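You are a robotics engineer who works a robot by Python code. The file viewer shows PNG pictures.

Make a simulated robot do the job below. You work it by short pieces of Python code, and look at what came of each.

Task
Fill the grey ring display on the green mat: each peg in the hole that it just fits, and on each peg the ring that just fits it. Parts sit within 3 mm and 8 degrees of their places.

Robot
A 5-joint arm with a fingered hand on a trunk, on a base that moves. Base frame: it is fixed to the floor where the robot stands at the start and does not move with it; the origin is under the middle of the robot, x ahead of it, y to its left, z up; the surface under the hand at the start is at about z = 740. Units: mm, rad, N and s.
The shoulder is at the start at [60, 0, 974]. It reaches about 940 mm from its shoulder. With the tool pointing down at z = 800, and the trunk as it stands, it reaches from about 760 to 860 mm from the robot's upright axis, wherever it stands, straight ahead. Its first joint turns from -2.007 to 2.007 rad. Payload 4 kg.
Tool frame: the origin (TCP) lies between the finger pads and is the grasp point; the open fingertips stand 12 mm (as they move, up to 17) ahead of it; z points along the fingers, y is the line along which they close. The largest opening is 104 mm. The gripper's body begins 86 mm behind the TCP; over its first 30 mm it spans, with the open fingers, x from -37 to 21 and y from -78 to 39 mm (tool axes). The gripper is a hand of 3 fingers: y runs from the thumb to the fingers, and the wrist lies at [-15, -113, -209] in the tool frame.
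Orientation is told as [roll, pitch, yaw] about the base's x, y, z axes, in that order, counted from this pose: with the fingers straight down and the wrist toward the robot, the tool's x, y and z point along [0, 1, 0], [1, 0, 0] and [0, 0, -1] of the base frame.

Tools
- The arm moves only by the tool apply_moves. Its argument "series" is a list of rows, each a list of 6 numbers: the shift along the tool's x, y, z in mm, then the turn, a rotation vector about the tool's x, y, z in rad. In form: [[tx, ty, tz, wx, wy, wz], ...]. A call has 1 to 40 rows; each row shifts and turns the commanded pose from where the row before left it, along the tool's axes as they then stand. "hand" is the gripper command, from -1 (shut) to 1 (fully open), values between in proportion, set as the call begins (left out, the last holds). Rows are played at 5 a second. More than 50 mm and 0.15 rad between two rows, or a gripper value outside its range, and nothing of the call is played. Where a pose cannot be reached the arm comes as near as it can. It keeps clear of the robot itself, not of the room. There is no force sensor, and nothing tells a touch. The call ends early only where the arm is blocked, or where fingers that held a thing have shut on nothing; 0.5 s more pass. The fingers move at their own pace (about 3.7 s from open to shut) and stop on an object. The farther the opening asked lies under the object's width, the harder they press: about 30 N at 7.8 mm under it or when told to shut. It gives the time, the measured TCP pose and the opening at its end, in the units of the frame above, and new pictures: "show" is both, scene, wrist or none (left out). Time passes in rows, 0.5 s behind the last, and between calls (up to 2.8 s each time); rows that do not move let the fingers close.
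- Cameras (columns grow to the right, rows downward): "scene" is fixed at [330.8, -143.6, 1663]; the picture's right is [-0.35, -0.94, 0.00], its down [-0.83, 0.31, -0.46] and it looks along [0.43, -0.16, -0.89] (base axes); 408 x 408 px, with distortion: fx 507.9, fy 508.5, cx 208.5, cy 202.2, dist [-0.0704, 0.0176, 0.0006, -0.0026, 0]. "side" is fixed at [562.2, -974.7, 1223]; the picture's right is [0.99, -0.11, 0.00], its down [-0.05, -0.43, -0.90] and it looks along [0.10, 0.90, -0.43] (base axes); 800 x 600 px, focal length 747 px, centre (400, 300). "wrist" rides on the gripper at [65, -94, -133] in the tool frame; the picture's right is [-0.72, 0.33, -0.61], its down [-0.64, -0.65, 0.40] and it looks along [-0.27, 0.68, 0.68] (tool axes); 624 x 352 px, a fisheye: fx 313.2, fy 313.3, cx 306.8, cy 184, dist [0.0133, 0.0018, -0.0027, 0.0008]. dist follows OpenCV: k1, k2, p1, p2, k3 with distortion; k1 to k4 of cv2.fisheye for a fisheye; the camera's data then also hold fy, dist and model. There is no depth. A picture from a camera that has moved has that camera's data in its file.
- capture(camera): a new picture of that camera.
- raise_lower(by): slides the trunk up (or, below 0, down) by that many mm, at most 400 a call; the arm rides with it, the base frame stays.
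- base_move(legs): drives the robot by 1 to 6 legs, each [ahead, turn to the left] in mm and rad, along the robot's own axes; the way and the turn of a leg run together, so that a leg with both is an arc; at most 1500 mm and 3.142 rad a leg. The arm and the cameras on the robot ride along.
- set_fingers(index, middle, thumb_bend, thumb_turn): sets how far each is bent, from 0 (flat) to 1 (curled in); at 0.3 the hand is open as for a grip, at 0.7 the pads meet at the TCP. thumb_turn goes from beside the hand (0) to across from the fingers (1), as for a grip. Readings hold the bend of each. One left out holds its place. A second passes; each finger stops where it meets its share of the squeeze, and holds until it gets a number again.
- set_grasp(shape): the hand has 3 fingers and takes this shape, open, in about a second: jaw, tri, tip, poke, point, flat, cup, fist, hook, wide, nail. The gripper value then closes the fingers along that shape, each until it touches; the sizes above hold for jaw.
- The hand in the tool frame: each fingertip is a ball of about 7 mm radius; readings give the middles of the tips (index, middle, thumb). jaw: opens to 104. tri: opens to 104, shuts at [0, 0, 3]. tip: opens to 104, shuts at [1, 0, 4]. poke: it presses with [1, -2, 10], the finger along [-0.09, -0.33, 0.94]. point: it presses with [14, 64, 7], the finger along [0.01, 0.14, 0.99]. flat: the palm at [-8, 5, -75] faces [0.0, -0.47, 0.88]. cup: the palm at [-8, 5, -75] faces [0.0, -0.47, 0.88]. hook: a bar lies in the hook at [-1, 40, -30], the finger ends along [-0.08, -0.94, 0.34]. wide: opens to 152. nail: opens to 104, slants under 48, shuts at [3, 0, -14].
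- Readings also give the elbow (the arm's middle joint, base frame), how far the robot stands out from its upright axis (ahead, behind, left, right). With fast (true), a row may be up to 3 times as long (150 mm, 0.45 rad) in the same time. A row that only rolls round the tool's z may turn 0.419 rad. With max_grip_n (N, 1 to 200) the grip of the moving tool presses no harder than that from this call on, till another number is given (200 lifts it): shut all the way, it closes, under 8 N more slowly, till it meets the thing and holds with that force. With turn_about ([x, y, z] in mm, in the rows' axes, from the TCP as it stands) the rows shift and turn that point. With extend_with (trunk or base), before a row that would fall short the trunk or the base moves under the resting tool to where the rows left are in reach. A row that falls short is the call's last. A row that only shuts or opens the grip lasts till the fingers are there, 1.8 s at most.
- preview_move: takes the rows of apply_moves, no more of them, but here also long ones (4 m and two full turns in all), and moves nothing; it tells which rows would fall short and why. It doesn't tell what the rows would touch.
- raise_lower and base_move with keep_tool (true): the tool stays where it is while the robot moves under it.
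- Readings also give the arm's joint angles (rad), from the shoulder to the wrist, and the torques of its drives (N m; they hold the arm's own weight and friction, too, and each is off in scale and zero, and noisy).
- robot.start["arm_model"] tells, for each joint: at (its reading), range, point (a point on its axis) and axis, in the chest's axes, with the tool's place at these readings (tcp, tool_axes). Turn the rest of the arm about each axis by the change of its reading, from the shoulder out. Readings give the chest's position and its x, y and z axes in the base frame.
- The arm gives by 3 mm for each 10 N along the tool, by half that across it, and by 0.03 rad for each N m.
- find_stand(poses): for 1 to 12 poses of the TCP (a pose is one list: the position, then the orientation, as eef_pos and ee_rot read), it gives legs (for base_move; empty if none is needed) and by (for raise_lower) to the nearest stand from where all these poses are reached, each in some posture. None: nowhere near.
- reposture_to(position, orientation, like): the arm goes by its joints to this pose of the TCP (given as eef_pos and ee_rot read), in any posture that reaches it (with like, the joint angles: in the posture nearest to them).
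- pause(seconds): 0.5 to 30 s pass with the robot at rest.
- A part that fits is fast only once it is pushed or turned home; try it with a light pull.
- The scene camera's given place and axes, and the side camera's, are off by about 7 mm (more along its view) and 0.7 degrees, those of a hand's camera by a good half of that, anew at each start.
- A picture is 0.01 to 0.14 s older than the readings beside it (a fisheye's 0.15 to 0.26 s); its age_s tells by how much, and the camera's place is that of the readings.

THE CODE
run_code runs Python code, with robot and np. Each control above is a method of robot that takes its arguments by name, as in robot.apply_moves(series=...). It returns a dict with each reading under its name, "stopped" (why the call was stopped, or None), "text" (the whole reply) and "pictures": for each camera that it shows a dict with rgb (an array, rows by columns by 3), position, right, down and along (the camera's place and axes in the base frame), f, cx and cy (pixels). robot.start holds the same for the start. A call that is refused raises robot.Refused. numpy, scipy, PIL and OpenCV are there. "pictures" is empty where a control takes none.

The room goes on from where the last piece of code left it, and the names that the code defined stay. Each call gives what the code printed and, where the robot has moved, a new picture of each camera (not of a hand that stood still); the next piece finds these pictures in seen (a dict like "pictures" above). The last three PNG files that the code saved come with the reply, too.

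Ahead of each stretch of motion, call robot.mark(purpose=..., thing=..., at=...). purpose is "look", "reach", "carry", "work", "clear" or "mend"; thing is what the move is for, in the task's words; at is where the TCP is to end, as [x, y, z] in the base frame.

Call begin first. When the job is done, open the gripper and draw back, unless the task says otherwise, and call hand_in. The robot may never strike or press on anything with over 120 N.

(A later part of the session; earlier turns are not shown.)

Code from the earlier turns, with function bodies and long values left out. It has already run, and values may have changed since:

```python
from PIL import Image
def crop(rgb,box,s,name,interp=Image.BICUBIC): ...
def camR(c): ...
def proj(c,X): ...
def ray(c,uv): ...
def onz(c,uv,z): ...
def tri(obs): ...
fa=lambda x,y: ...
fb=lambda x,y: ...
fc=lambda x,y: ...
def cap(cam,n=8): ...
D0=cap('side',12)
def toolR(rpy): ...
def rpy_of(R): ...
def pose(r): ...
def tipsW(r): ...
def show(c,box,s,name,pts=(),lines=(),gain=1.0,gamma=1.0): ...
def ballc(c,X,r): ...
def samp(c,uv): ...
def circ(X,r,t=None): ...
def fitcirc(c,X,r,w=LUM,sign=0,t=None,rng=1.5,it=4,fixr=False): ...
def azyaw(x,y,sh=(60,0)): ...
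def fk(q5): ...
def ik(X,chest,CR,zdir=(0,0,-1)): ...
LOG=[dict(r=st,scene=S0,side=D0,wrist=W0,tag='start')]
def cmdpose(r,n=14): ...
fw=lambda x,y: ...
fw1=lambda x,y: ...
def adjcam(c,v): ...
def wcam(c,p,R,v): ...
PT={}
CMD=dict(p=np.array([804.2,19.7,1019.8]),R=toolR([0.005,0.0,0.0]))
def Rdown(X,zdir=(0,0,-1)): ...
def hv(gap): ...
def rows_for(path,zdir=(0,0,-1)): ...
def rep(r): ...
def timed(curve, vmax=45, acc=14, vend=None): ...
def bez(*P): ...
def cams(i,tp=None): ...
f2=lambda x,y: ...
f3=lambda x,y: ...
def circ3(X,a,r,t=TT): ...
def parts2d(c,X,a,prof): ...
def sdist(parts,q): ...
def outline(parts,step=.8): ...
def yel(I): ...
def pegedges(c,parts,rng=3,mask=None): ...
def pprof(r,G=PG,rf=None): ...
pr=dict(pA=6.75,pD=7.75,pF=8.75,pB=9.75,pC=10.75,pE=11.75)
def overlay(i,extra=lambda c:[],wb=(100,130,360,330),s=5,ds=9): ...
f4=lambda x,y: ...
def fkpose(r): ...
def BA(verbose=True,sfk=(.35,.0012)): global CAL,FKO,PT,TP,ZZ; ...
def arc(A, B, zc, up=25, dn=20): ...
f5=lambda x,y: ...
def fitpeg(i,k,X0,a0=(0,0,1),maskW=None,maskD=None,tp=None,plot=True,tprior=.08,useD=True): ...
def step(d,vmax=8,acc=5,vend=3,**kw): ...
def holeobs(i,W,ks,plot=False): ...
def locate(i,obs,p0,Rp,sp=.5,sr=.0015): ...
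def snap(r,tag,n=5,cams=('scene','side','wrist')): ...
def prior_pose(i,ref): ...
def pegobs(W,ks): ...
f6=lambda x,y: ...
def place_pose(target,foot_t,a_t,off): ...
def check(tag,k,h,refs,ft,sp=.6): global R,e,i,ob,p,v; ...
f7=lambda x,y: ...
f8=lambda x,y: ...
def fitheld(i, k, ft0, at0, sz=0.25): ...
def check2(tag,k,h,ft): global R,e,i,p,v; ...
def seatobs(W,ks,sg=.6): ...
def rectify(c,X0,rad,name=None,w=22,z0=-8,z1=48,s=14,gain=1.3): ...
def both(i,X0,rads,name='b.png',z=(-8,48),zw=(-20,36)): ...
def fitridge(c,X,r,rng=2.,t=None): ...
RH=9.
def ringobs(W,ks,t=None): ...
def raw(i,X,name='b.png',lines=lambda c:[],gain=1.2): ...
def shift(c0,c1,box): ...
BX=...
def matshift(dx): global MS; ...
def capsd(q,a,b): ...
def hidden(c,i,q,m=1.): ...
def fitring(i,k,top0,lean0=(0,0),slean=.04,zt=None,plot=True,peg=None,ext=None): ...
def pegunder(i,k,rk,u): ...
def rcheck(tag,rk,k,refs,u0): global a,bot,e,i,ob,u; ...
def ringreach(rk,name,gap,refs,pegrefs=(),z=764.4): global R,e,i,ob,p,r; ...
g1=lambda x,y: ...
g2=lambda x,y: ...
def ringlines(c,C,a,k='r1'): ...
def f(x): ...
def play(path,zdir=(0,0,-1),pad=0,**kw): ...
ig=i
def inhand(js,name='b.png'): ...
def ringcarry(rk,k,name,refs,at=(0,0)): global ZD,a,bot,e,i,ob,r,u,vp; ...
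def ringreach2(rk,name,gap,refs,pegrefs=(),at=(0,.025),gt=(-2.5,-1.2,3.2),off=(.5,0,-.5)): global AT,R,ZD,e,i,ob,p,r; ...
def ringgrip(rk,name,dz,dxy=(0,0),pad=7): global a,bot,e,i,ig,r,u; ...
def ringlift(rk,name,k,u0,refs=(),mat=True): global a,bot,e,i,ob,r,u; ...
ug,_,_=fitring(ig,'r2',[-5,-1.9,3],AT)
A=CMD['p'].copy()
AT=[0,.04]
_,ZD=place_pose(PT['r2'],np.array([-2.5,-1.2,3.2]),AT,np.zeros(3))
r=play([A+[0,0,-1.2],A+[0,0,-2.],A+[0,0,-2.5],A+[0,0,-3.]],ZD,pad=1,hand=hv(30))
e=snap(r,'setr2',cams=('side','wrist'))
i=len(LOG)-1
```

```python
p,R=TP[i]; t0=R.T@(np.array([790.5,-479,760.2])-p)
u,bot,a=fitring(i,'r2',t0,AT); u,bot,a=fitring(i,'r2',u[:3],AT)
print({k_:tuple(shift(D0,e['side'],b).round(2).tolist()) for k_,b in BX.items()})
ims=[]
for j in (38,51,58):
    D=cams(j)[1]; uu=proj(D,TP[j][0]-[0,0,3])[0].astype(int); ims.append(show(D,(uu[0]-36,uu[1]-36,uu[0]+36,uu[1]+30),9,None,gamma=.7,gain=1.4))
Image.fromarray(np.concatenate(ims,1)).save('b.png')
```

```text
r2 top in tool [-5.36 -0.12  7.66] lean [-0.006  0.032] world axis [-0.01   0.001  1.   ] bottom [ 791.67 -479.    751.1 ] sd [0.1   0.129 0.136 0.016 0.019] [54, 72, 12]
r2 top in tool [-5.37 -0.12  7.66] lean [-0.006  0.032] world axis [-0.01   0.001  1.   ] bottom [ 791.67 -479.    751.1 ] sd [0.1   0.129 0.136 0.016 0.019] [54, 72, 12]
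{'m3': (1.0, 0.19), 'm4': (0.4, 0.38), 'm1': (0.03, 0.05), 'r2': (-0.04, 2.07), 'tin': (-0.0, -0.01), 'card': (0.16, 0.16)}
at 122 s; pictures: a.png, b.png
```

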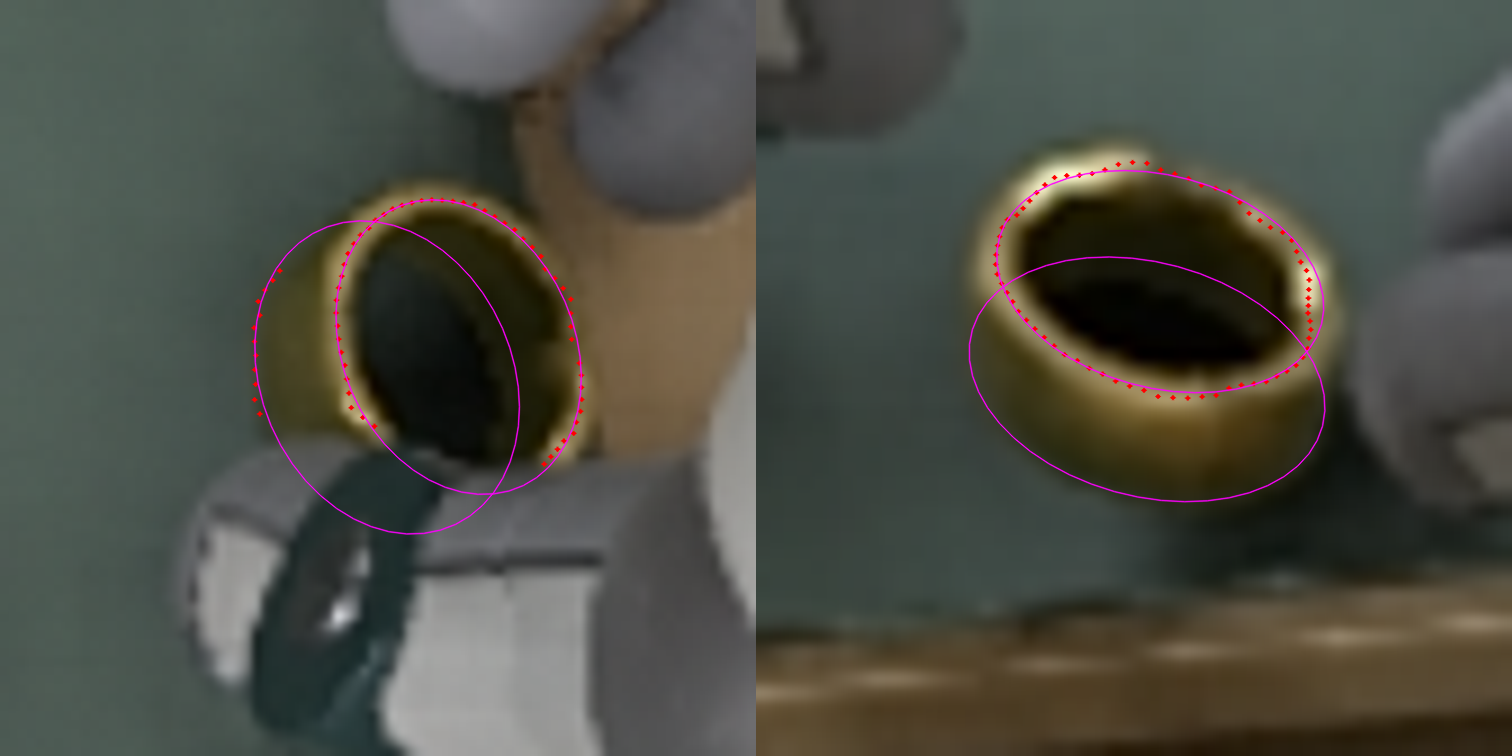

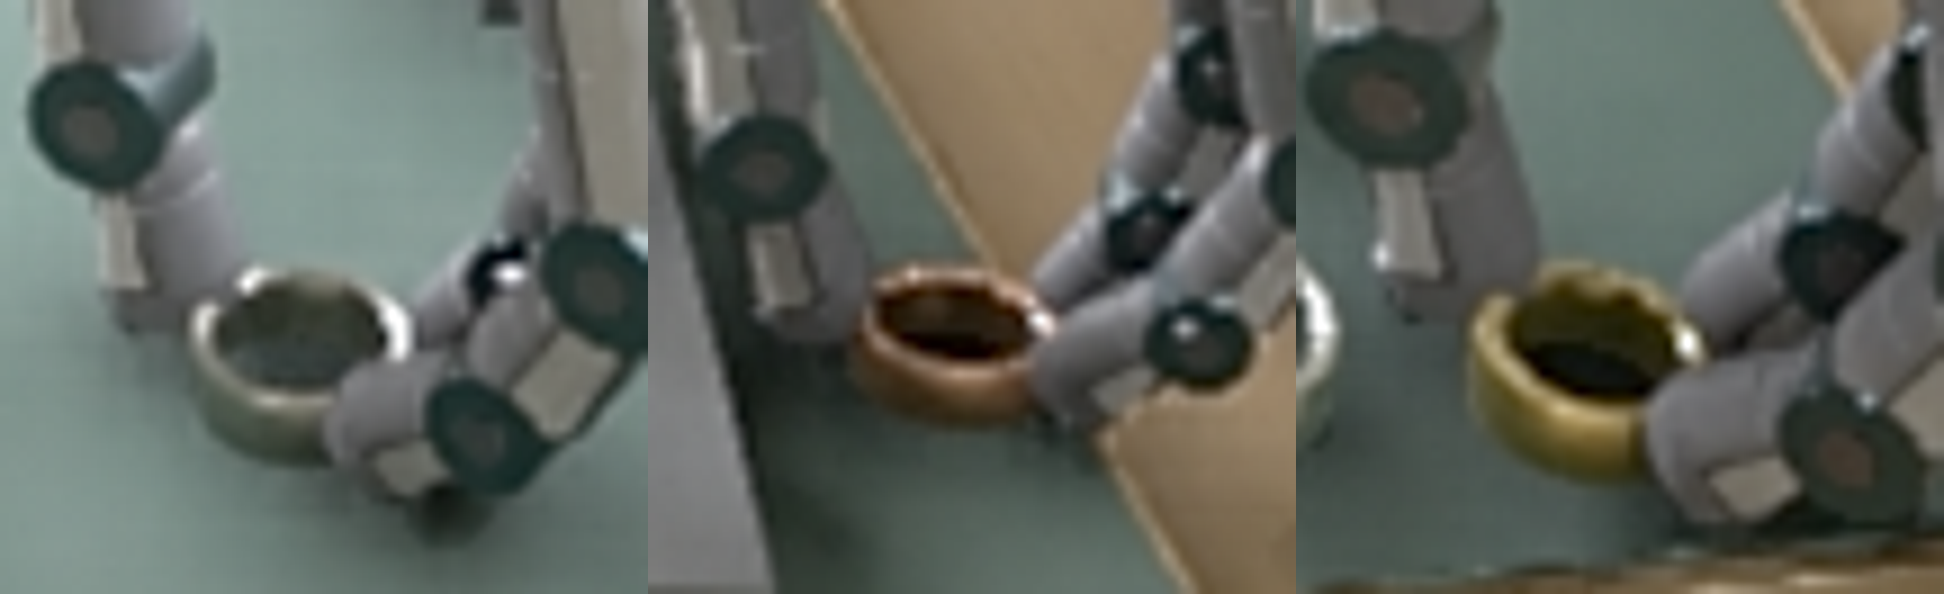

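```python
PT['r2']=bot+[0,0,RH]
p,R=TP[i]; d=R@(u[:3]-np.array([-2.3,-1.6,2.7])); print(d)
step(d,vmax=3,acc=2.5,vend=2,zdir=ZD,pad=1)
e=snap(r,'atr2b',cams=('side','wrist')); i=len(LOG)-1
TP[i]=prior_pose(i,i-1); locate(i,ringobs(cams(i)[2],['r3','r4']),*TP[i],sp=.8,sr=.002)
p,R=TP[i]; u,bot,a=fitring(i,'r2',R.T@(PT['r2']-p),AT)
```

```text
[-0.61107065 -3.44170088 -4.89460778]
t 122.8 stopped None cmd [ 794.2 -478.1  762.5] [ 0.    -0.04  -0.681] 
 meas [795.5, -478.4, 764.2] [0.001, -0.039, -0.681] fk [ 794.8 -476.4  763.3] [-0.    -0.038 -0.679] chest [121.3, -0.1, 972.8] 
 gap 32.2 [[5.5, 20.9, 4.3], [-11.3, 23.2, 3.2], [-0.6, -23.3, 2.0]] 
 q [0.679, 1.112, 0.913, 0.433, 0.0] tq [0.57, -19.06, 0.98, -5.69, 0.07, -1.2, 0.07]
located [ 794.41 -478.61  763.56] vs prior [ 0.22 -0.48  0.7 ] [ 0.0001  0.0002 -0.0007] minus cmd [ 0.16 -0.56  1.08] res [-0.1 -0.8  0.4  0.8]
r2 top in tool [-2.28 -2.42  3.41] lean [0.009 0.037] world axis [0.004 0.009 1.   ] bottom [ 791.17 -479.03  751.06] sd [0.11  0.145 0.145 0.017 0.02 ] [57, 72, 14]
at 123 s; pictures: scene, wrist, side, a.png
```

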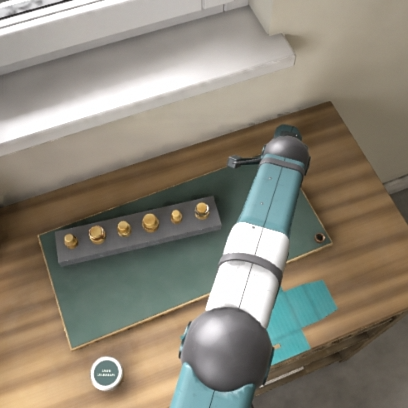

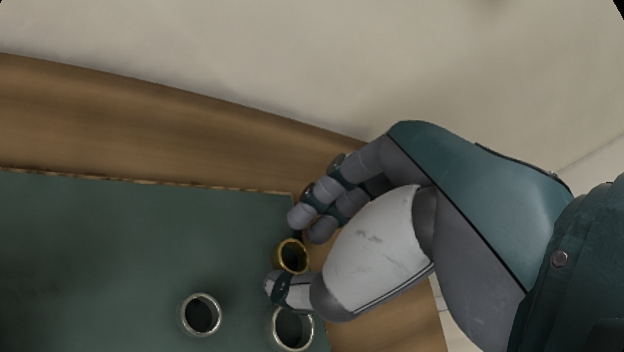

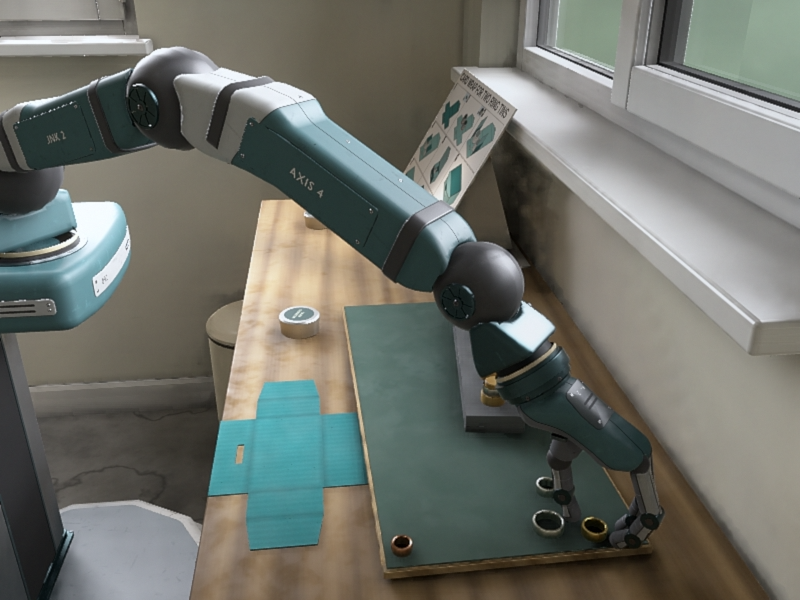

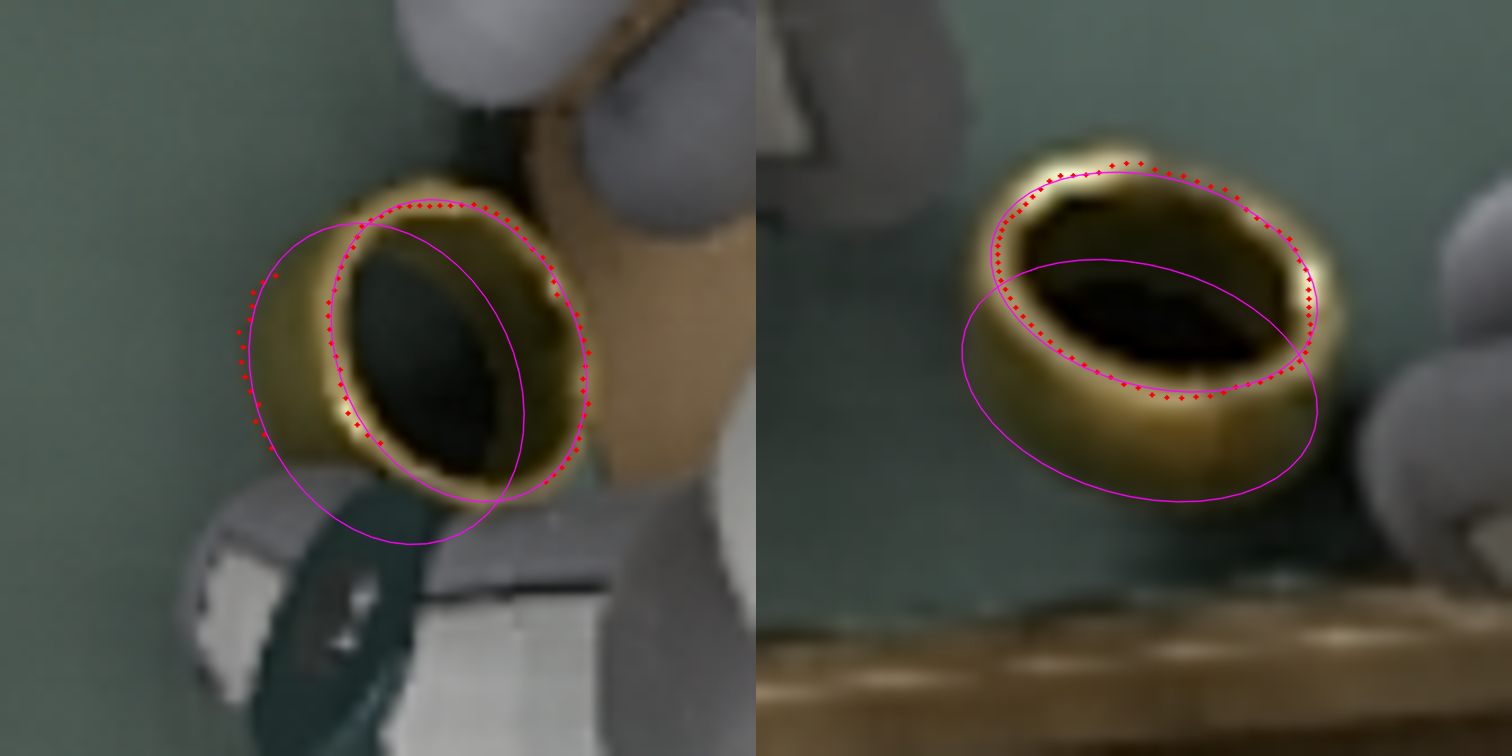

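```python
e=snap(r,'atr2c',cams=('side','wrist')); i=len(LOG)-1
TP[i]=prior_pose(i,i-2); locate(i,ringobs(cams(i)[2],['r3','r4']),*TP[i],sp=1.2,sr=.002)
p,R=TP[i]; u,bot,a=fitring(i,'r2',R.T@(PT['r2']-p),AT)
for a_,b_ in ((57,58),(57,59),(57,60),(57,62),(58,62),(60,62)):
    box=(605,425,645,462)
    s=shift(LOG[a_]['side'],LOG[b_]['side'],box)
    pt=np.array([-15,25,-80.]); D=cams(a_)[1]
    pc=proj(D,LOG[b_]['cmd'][0]+LOG[b_]['cmd'][1]@pt)[0]-proj(D,LOG[a_]['cmd'][0]+LOG[a_]['cmd'][1]@pt)[0]
    pl=proj(D,TP[b_][0]+TP[b_][1]@pt)[0]-proj(D,TP[a_][0]+TP[a_][1]@pt)[0]
    print(a_,b_,s.round(2),'cmd',pc.round(2),'loc',pl.round(2))
ims=[]
for j in (57,58,62):
    ims.append(show(cams(j)[1],(555,490,655,565),6,None,gamma=.7,gain=1.4))
Image.fromarray(np.concatenate(ims,1)).save('b.png')
```

```text
located [ 794.45 -478.54  763.74] vs prior [ 0.26 -0.41  0.88] [ 0.      0.0001 -0.0006] minus cmd [ 0.2  -0.49  1.26] res [-0.1 -0.6  0.3  0.6]
r2 top in tool [-2.37 -2.34  3.55] lean [0.01  0.036] world axis [0.003 0.01  1.   ] bottom [ 791.22 -479.09  751.1 ] sd [0.108 0.143 0.144 0.017 0.02 ] [57, 72, 13]
57 58 [-2.25  1.9 ] cmd [-0.58  3.48] loc [-2.5   2.26]
57 59 [ 0.13 -5.01] cmd [ 1. -6.] loc [-0.16 -5.85]
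57 60 [-2.76 -2.31] cmd [-0.92 -3.83] loc [-2.49 -3.8 ]
57 62 [-1.85  4.17] cmd [-0.92  3.76] loc [-1.84  3.22]
58 62 [0.23 2.08] cmd [-0.34  0.28] loc [0.66 0.96]
60 62 [1.2  6.73] cmd [-0.    7.59] loc [0.64 7.02]
at 123 s; pictures: a.png, b.png
```

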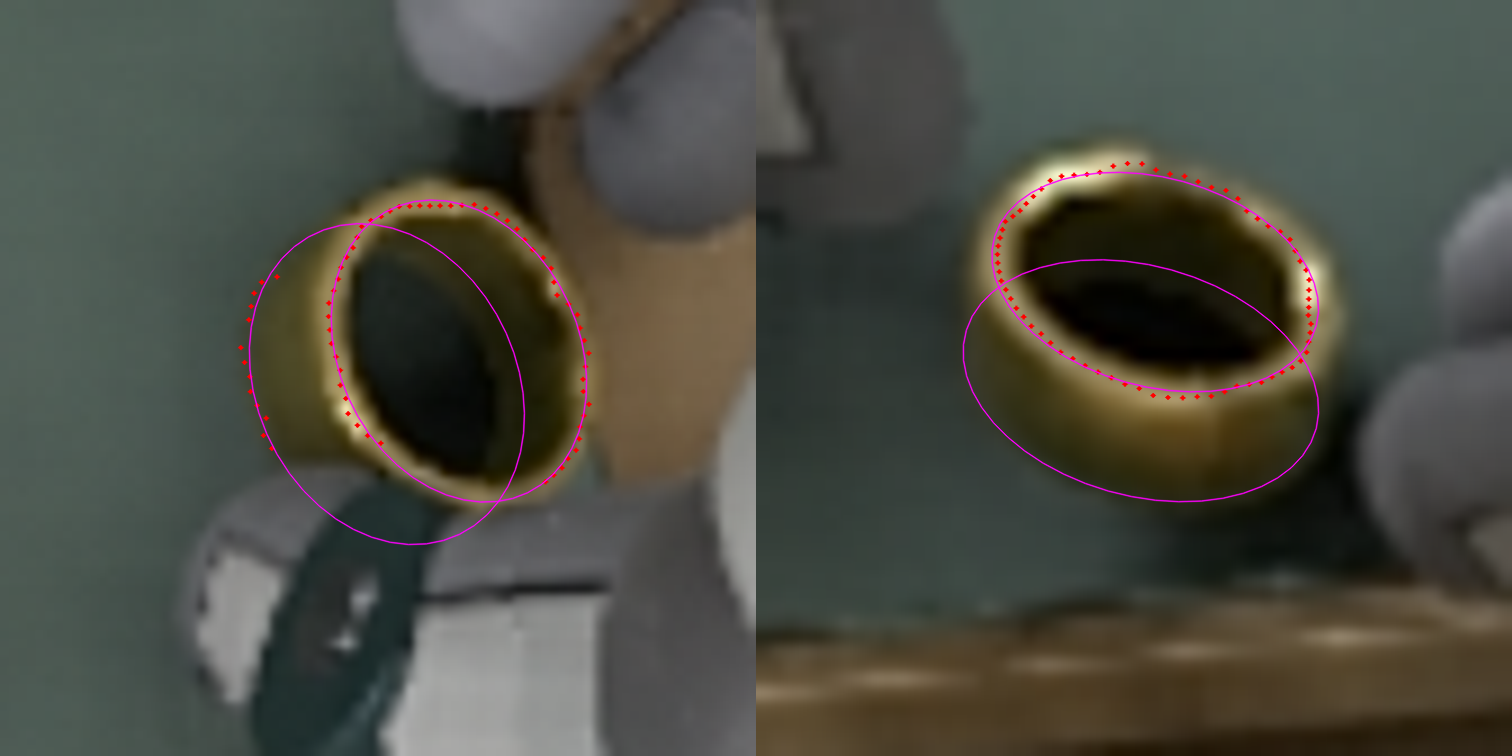

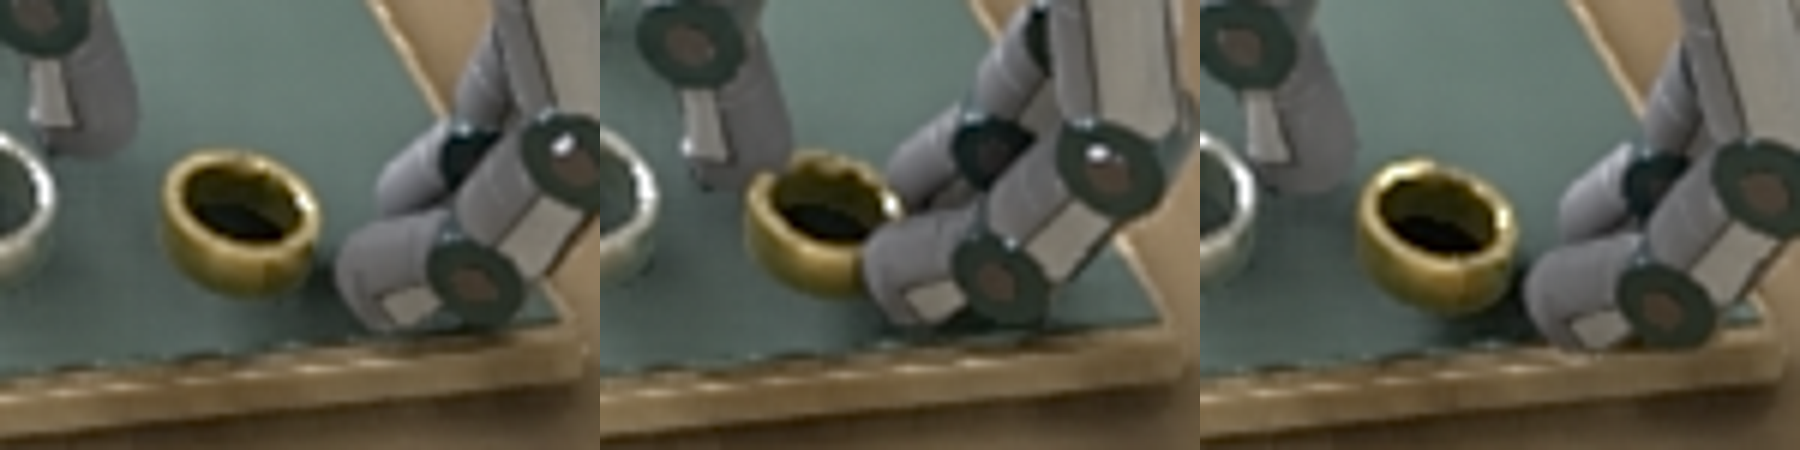

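```python
def ringgrip(rk,dz,dxy=(0,0),pad=8,f=7,refs=()):
    global r,e,i,ig,ug
    A=CMD['p'].copy(); d=np.r_[dxy,0]
    r=play([A+d+[0,0,-dz*f_] for f_ in (.6,1)],ZD,pad=pad,hand=-1,max_grip_n=f)
    e=snap(r,'grip'+rk,cams=('side','wrist')); ig=i=len(LOG)-1
    TP[i]=prior_pose(i,i-1)
    if refs: locate(i,ringobs(cams(i)[2],list(refs)),*TP[i],sp=.8,sr=.002)
    ug,_,_=fitring(i,rk,[-3,-2.3,3],AT); raw(i,PT[rk]-[0,0,6])
ringgrip('r2',.6,refs=['r3','r4'])
```

```text
t 126.0 stopped None cmd [ 794.2 -478.1  761.9] [ 0.    -0.04  -0.681] 
 meas [795.3, -478.1, 764.0] [0.001, -0.039, -0.681] fk [ 794.8 -476.4  763.3] [-0.    -0.038 -0.679] chest [121.0, 0.1, 972.8] 
 gap 14.8 [[6.8, 12.6, 4.5], [-12.0, 13.9, 3.8], [0.0, -16.6, 2.9]] 
 q [0.679, 1.112, 0.913, 0.433, 0.0] tq [0.22, -17.3, 0.93, -5.36, 0.06, -0.79, 0.03]
located [ 794.54 -478.09  762.69] vs prior [ 0.09  0.45 -0.45] [ 0.     -0.0001 -0.0001] minus cmd [ 0.29 -0.04  0.81] res [ 0.1  0.  -0.3 -0. ]
r2 top in tool [-3.18 -2.36  2.52] lean [0.007 0.058] world axis [ 0.018 -0.006  1.   ] bottom [ 790.62 -479.09  751.08] sd [0.131 0.198 0.173 0.02  0.027] [36, 63, 9]
at 126 s; pictures: scene, wrist, side, a.png, b.png
```

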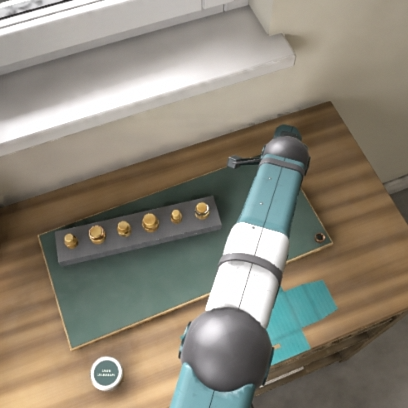

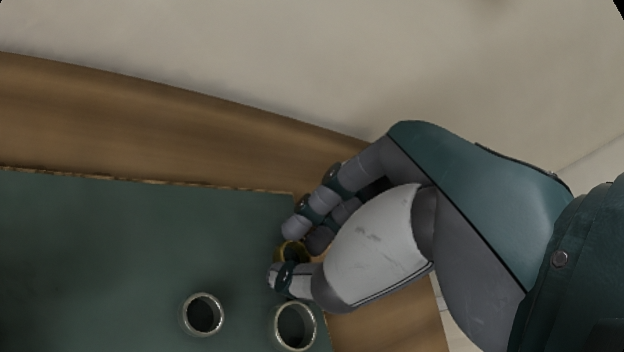

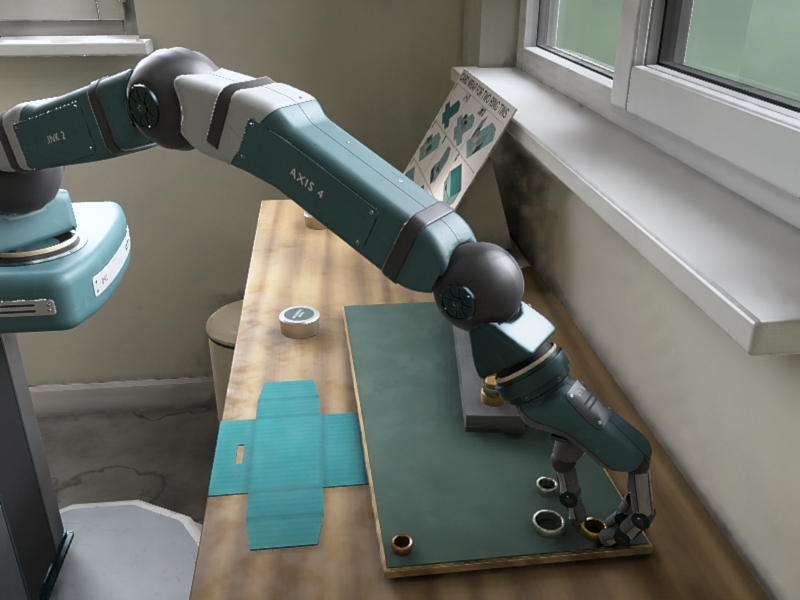

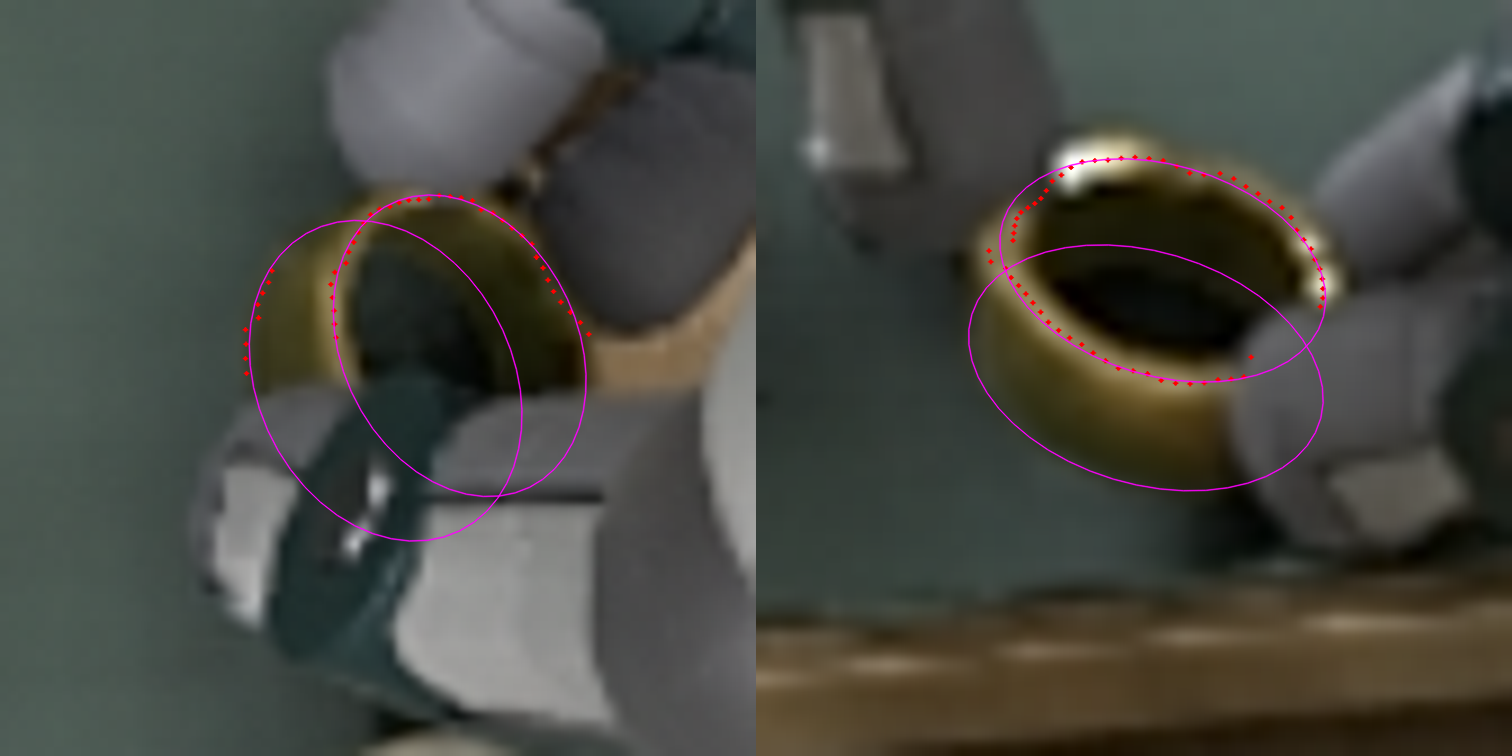

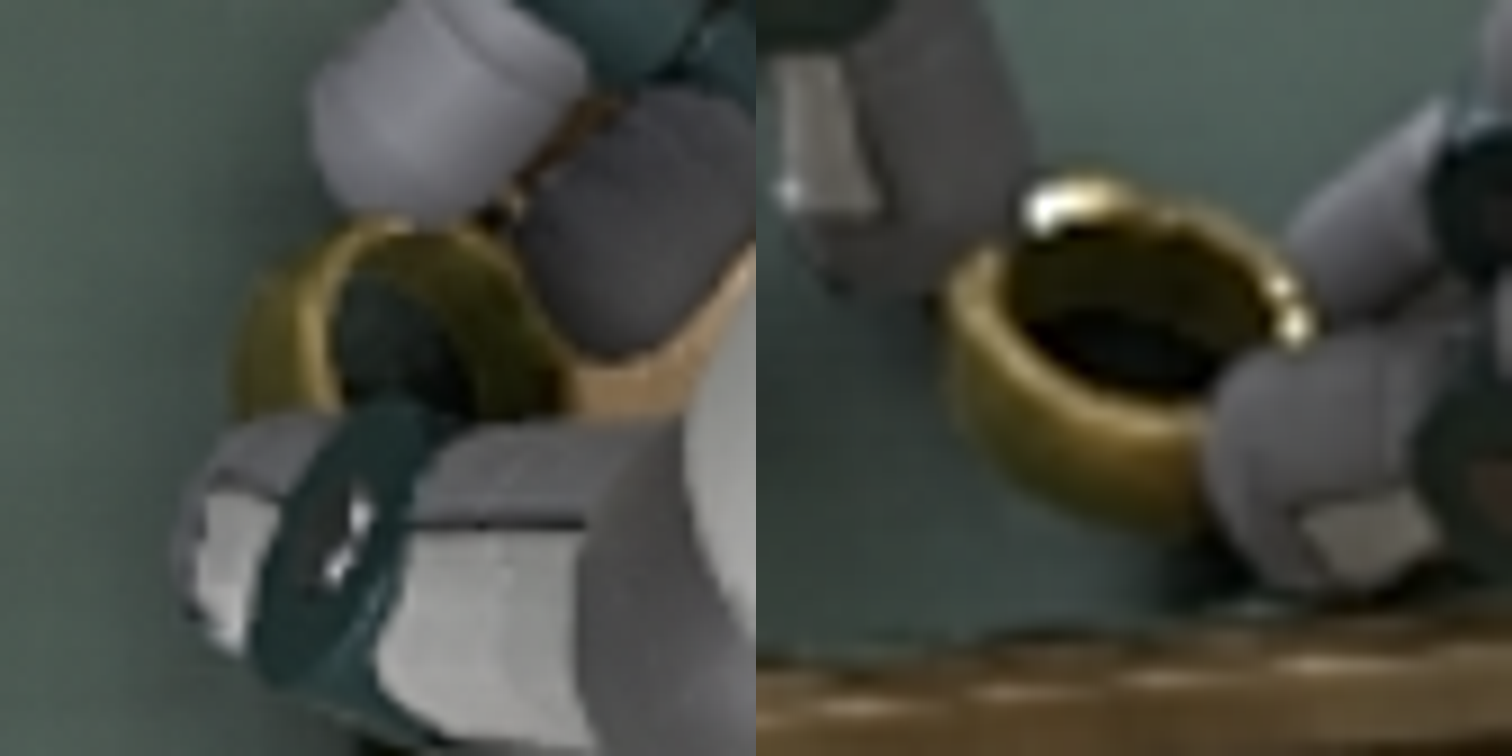

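```python
ringlift('r2','brass ring','pF',ug[:3],['r3','r4'])
```

```text
t 127.6 stopped None cmd [ 794.2 -478.1  771.4] [ 0.    -0.04  -0.681] 
 meas [794.8, -477.7, 772.5] [0.001, -0.039, -0.681] fk [ 795.1 -476.5  771.9] [ 0.001 -0.038 -0.681] chest [121.2, -0.1, 972.8] 
 gap 10.7 [[6.1, 8.5, 2.8], [-10.3, 10.2, 3.5], [0.5, -12.9, 1.9]] 
 q [0.679, 1.1, 0.911, 0.447, 0.002] tq [0.08, -19.4, 0.81, -6.11, 0.09, -1.16, 0.1]
located [ 795.06 -477.53  771.82] vs prior [ 0.61  1.01 -0.82] [ 0.0001 -0.0002 -0.0004] minus cmd [0.81 0.52 0.44] res [ 0.1 -0.1 -0.5 -0. ]
r2 top in tool [-3.71 -3.07  4.3 ] lean [0.177 0.039] world axis [0.109 0.136 0.985] bottom [ 789.5  -479.82  758.54] sd [0.487 0.441 0.548 0.064 0.037] [12, 14, 0]
at 128 s; pictures: scene, wrist, side, a.png, b.png
```

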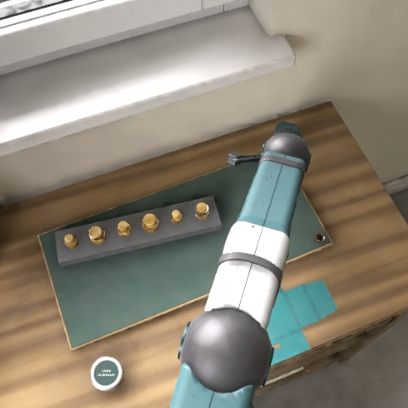

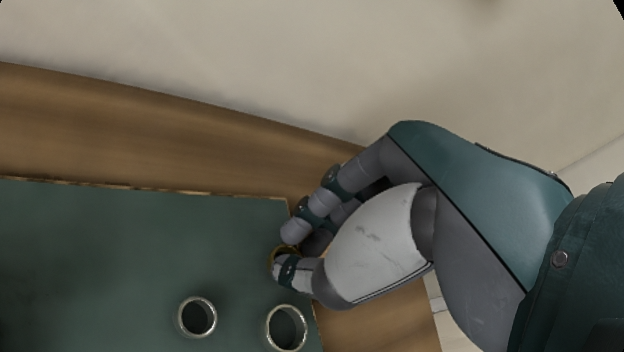

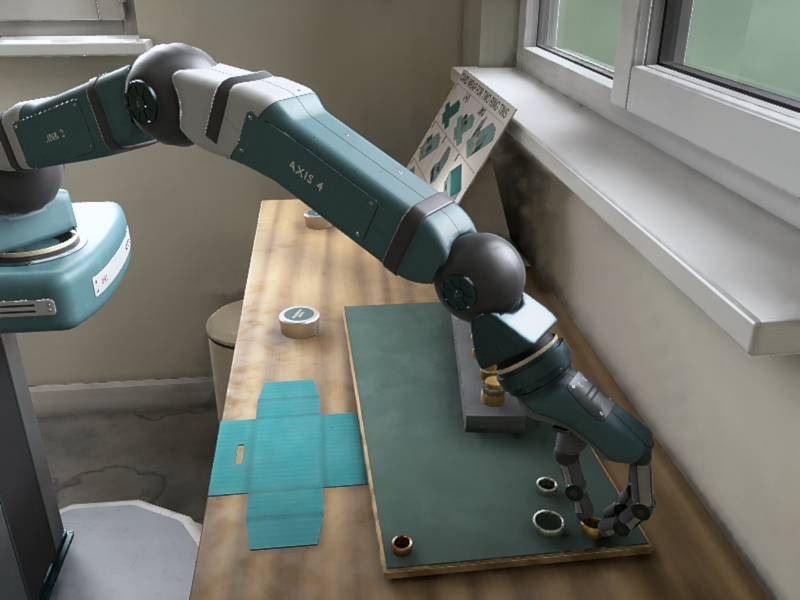

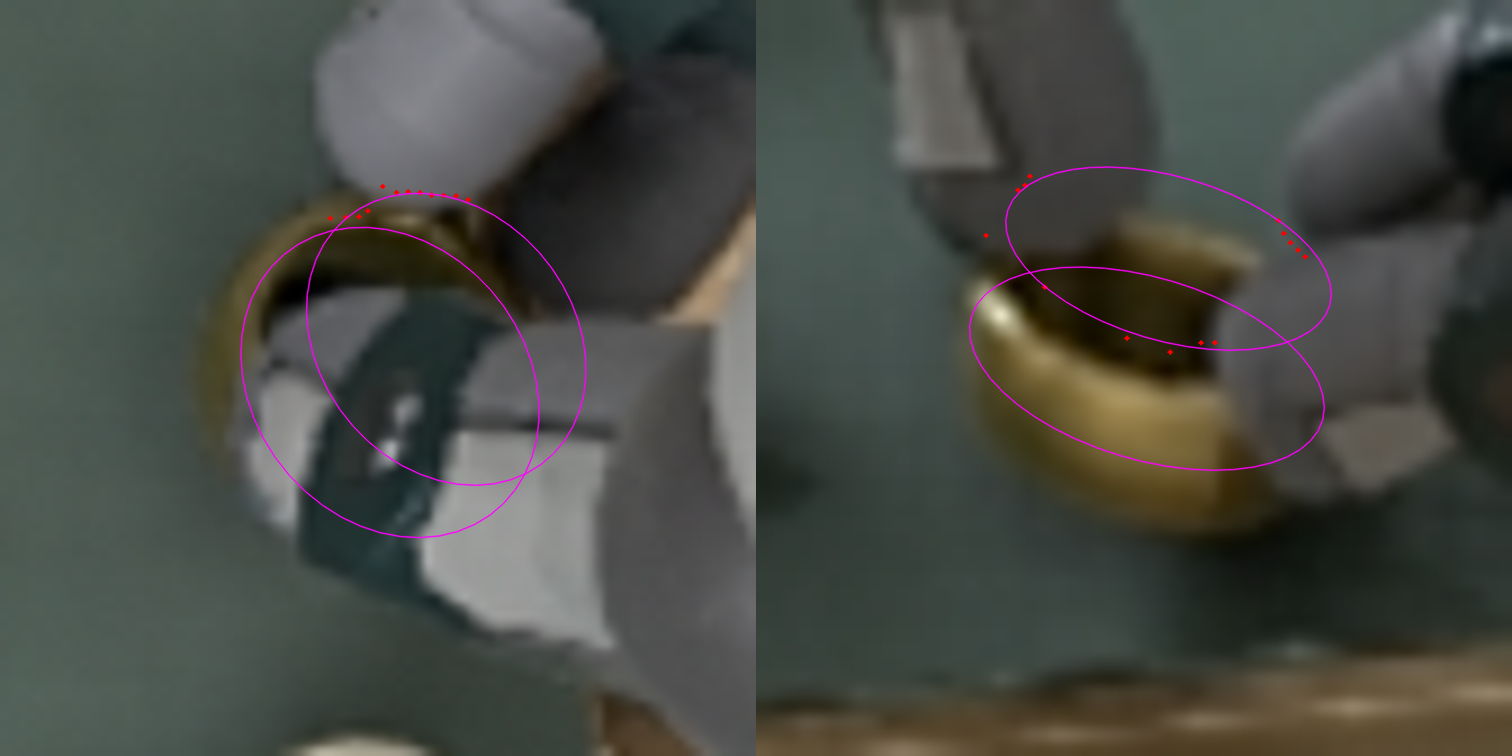

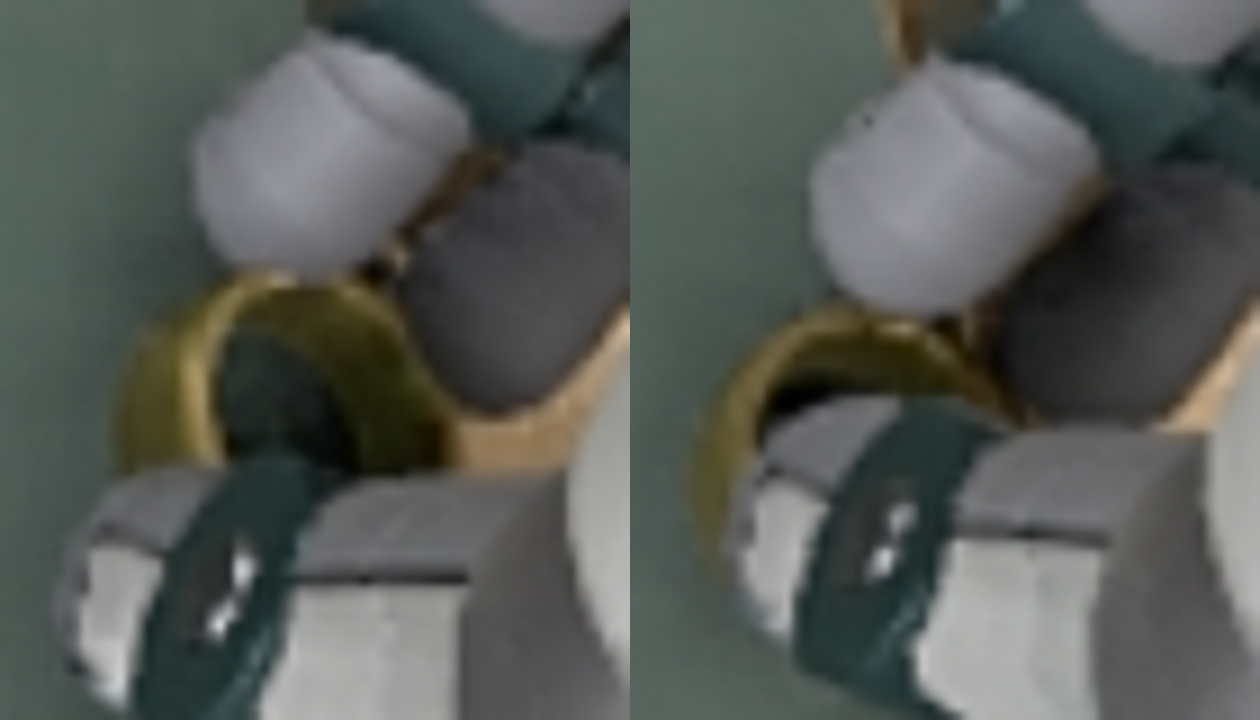

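```python
def circum(T):
    T=np.array(T)[:,:2]; A=2*(T[1:]-T[0]); b=(T[1:]**2).sum(1)-(T[0]**2).sum(); c=np.linalg.solve(A,b); return c,np.linalg.norm(T[0]-c)
for j,l in enumerate(LOG):
    if any(s in l['tag'] for s in('grip','over','lift','enter','onB','onC')):
        c,R_=circum(l['r']['fingertips']); print(j,l['tag'],c.round(1),round(R_,1),l['r']['shape'],l['r']['bend'])
print(pr)
for t0,l0 in (([-3,-2,8],[.15,0]),([-2,-2,7],[.2,-.1])):
    ut,bt,at_=fitring(len(LOG)-1,'r2',t0,l0,slean=1.)
```

```text
2 hoverC [-2.7  0.1] 31.3 jaw [0.52, 0.52, 0.53, 1.0]
4 gripC [-4.8 -0.2] 19.6 jaw [0.62, 0.61, 0.62, 1.0]
5 overh2 [-4.  -0.5] 18.9 jaw [0.63, 0.61, 0.62, 1.0]
10 gripF [-4.3  0.7] 17.8 jaw [0.65, 0.62, 0.64, 1.0]
11 overh3 [-3.1  0.2] 17.7 jaw [0.64, 0.62, 0.64, 1.0]
12 enterh3 [-3.1  0.2] 17.7 jaw [0.64, 0.62, 0.64, 1.0]
14 hoverD [-3.1  0.4] 22.3 jaw [0.59, 0.59, 0.58, 1.0]
16 gripD [-2.7 -0.4] 16.7 jaw [0.67, 0.64, 0.63, 1.0]
17 overh1 [-4.9 -1.3] 16.6 jaw [0.67, 0.65, 0.63, 1.0]
18 enterh1 [-5.1 -1.5] 16.9 jaw [0.67, 0.64, 0.63, 1.0]
21 gripE [-2.8  0.2] 20.1 jaw [0.62, 0.61, 0.61, 1.0]
22 overh4 [-2.8  0. ] 20.3 jaw [0.62, 0.6, 0.6, 1.0]
23 overh4b [-2.8  0. ] 20.3 jaw [0.62, 0.6, 0.6, 1.0]
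24 overh4c [-2.8  0. ] 20.3 jaw [0.62, 0.6, 0.6, 1.0]
25 enterh4 [-2.8  0. ] 20.3 jaw [0.62, 0.6, 0.6, 1.0]
28 gripA [-4.7 -1. ] 15.9 jaw [0.68, 0.65, 0.63, 1.0]
29 overh5 [-4.8 -1.3] 15.4 jaw [0.68, 0.65, 0.64, 1.0]
30 enterh5 [-3.8 -0.9] 15.4 jaw [0.68, 0.65, 0.64, 1.0]
33 gripB [-5.8  0. ] 19.0 jaw [0.63, 0.62, 0.62, 1.0]
34 overh6 [-5.8  0. ] 19.0 jaw [0.63, 0.62, 0.62, 1.0]
35 enterh6 [-5.8  0. ] 19.0 jaw [0.63, 0.62, 0.62, 1.0]
38 gripr5 [-2.4 -2.6] 18.0 jaw [0.66, 0.65, 0.62, 1.0]
39 overB [-3.7 -1.7] 18.0 jaw [0.65, 0.64, 0.62, 1.0]
40 onB [-1.8 -2.7] 17.8 jaw [0.66, 0.65, 0.63, 1.0]
41 onB2 [-1.8 -2.7] 17.8 jaw [0.66, 0.65, 0.63, 1.0]
44 gripr1 [-3.9 -0.3] 19.0 jaw [0.63, 0.62, 0.62, 1.0]
45 overpC [-1.7  1.2] 10.3 jaw [0.69, 0.7, 0.69, 1.0]
51 gripr1b [-3.8 -2. ] 18.9 jaw [0.64, 0.63, 0.62, 1.0]
52 liftr1 [-3.8 -2. ] 18.9 jaw [0.64, 0.63, 0.62, 1.0]
53 overpC [-3.8 -2. ] 18.9 jaw [0.64, 0.63, 0.62, 1.0]
54 onC [-3.8 -2. ] 18.9 jaw [0.64, 0.63, 0.62, 1.0]
58 gripr2 [-5.9 -0.7] 16.9 jaw [0.67, 0.63, 0.66, 1.0]
59 liftr2 [-5.1  1.5] 14.9 jaw [0.67, 0.64, 0.65, 1.0]
63 gripr2 [-3.5 -0.4] 16.6 jaw [0.66, 0.65, 0.63, 1.0]
64 liftr2 [-3.1 -0.5] 12.9 jaw [0.7, 0.68, 0.65, 1.0]
{'pA': 6.75, 'pD': 7.75, 'pF': 8.75, 'pB': 9.75, 'pC': 10.75, 'pE': 11.75}
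r2 top in tool [-3.19 -3.62  9.57] lean [ 0.188 -0.009] world axis [0.079 0.174 0.982] bottom [ 789.83 -479.53  753.28] sd [0.169 0.243 0.201 0.022 0.036] [24, 49, 11]
r2 top in tool [-2.57 -3.81  7.68] lean [ 0.254 -0.306] world axis [-0.101  0.385  0.917] bottom [ 791.64 -480.79  755.74] sd [0.183 0.381 0.304 0.039 0.047] [19, 42, 6]
at 128 s; pictures: a.png
```

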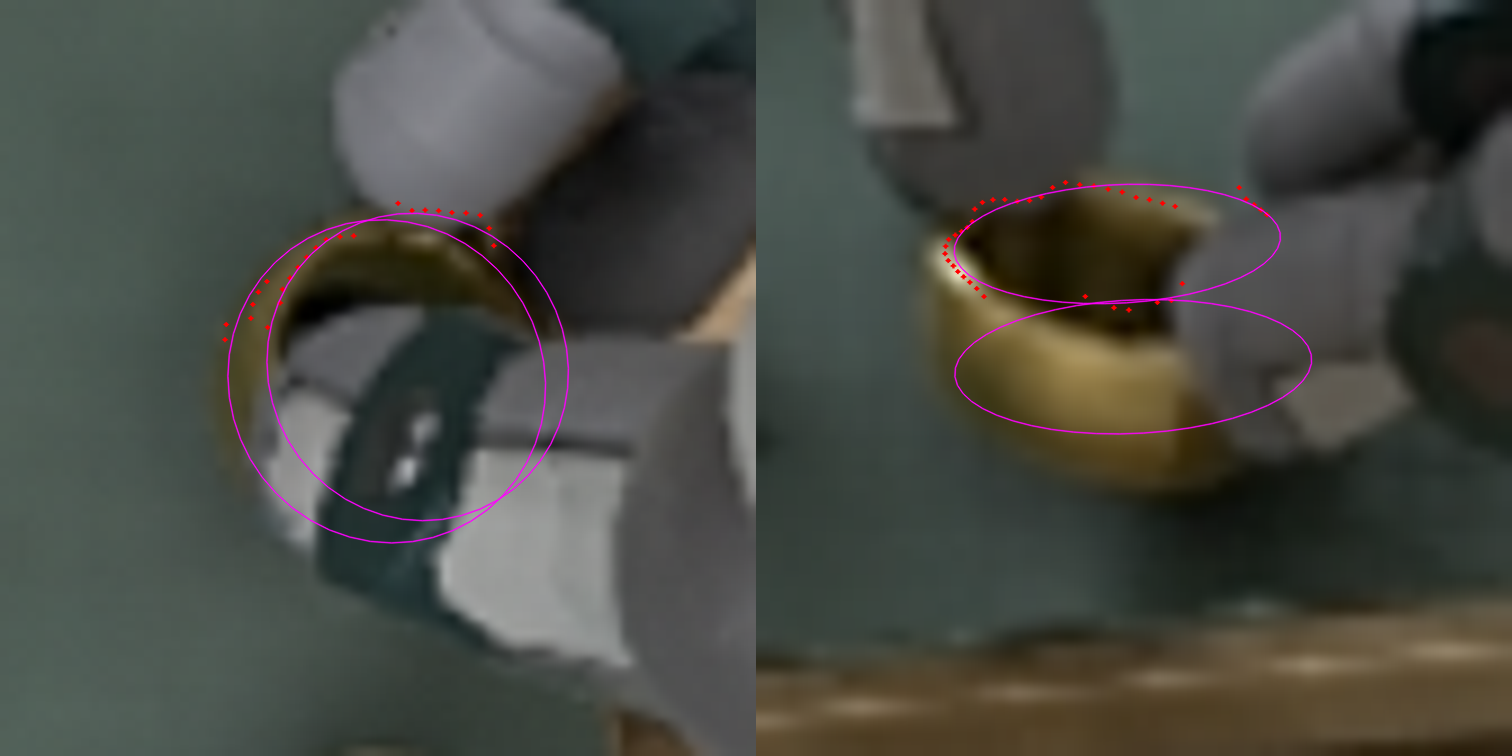

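```python
A=CMD['p'].copy()
robot.mark(purpose='mend',thing='brass ring',at=[float(A[0]),float(A[1]),784.])
ZD=np.array([0,0,-1.])
r=play([A+[0,0,.1],A+[0,0,1.5],A+[0,0,7],A+[0,0,13]],ZD,hand=hv(30),max_grip_n=200)
r=robot.set_grasp(shape='nail'); rep(r); print(r['text'])
e=snap(r,'nailopen',cams=('side','wrist')); i=len(LOG)-1
TP[i]=(CMD['p']+[.5,0,.4],CMD['R']); locate(i,ringobs(cams(i)[2],['r3']),*TP[i],sp=.8,sr=.002)
show(cams(i)[1],(500,400,700,580),5,'b.png',gamma=.7,gain=1.3);
```

```text
t 128.8 stopped None cmd [ 794.2 -478.1  784.4] [ 0.     0.    -0.681] 
 meas [793.6, -477.6, 785.7] [0.0, -0.002, -0.68] fk [ 794.9 -476.6  785.4] [-0.001 -0.002 -0.677] chest [121.2, -0.1, 972.8] 
 gap 26.8 [[5.9, 22.5, 4.3], [-11.0, 22.4, 4.1], [-0.1, -22.0, 2.8]] 
 q [0.679, 1.108, 0.843, 0.543, -0.002] tq [0.77, -18.88, 1.15, -6.29, 0.07, -0.96, 0.06]
t 129.7 stopped None cmd [ 794.2 -478.1  784.4] [ 0.     0.    -0.681] 
 meas [793.5, -477.7, 785.7] [0.001, -0.005, -0.681] fk [ 795.2 -476.8  785.7] [-0.001 -0.004 -0.677] chest [121.2, -0.1, 972.8] 
 gap 98.6 [[-0.6, 57.3, 2.3], [-9.2, -3.9, -44.0], [-0.3, -59.7, 1.8]] 
 q [0.679, 1.108, 0.843, 0.541, -0.002] tq [-0.24, -18.82, 0.7, -6.44, 0.04, -1.03, 0.08]
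t: 129.7
eef_pos: [793.5, -477.7, 785.7]
ee_rot: [0.001, -0.005, -0.681]
finger_gap: 98.6
shape: nail
bend: [0.3, 0.91, 0.34, 0.98]
fingertips: [[-0.6, 57.3, 2.3], [-9.2, -3.9, -44.0], [-0.3, -59.7, 1.8]]
joint angles: [0.679, 1.108, 0.0, 0.843, 0.0, 0.541, -0.002]
joint torques: [-0.24, -18.82, 0.7, -6.44, 0.04, -1.03, 0.08]
elbow: [430.2, -201.6, 1092.8]
trunk travel left (down, up): [-487.0, 503.0]
robot x, y, heading: [123.2, -4.0, -0.002]
stands out: [731.0, 286.0, 326.0, 524.0]
chest position: [121.2, -0.1, 972.8]
chest axes: [[1.0, -0.0021, -0.0001], [0.0021, 1.0, 0.0001], [0.0001, -0.0001, 1.0]]
located [ 794.47 -477.96  784.74] vs prior [-0.28  0.1  -0.04] [0.     0.     0.0001] minus cmd [0.22 0.1  0.36] res [-0.   0.1]
at 130 s; pictures: scene, wrist, side, b.png
```

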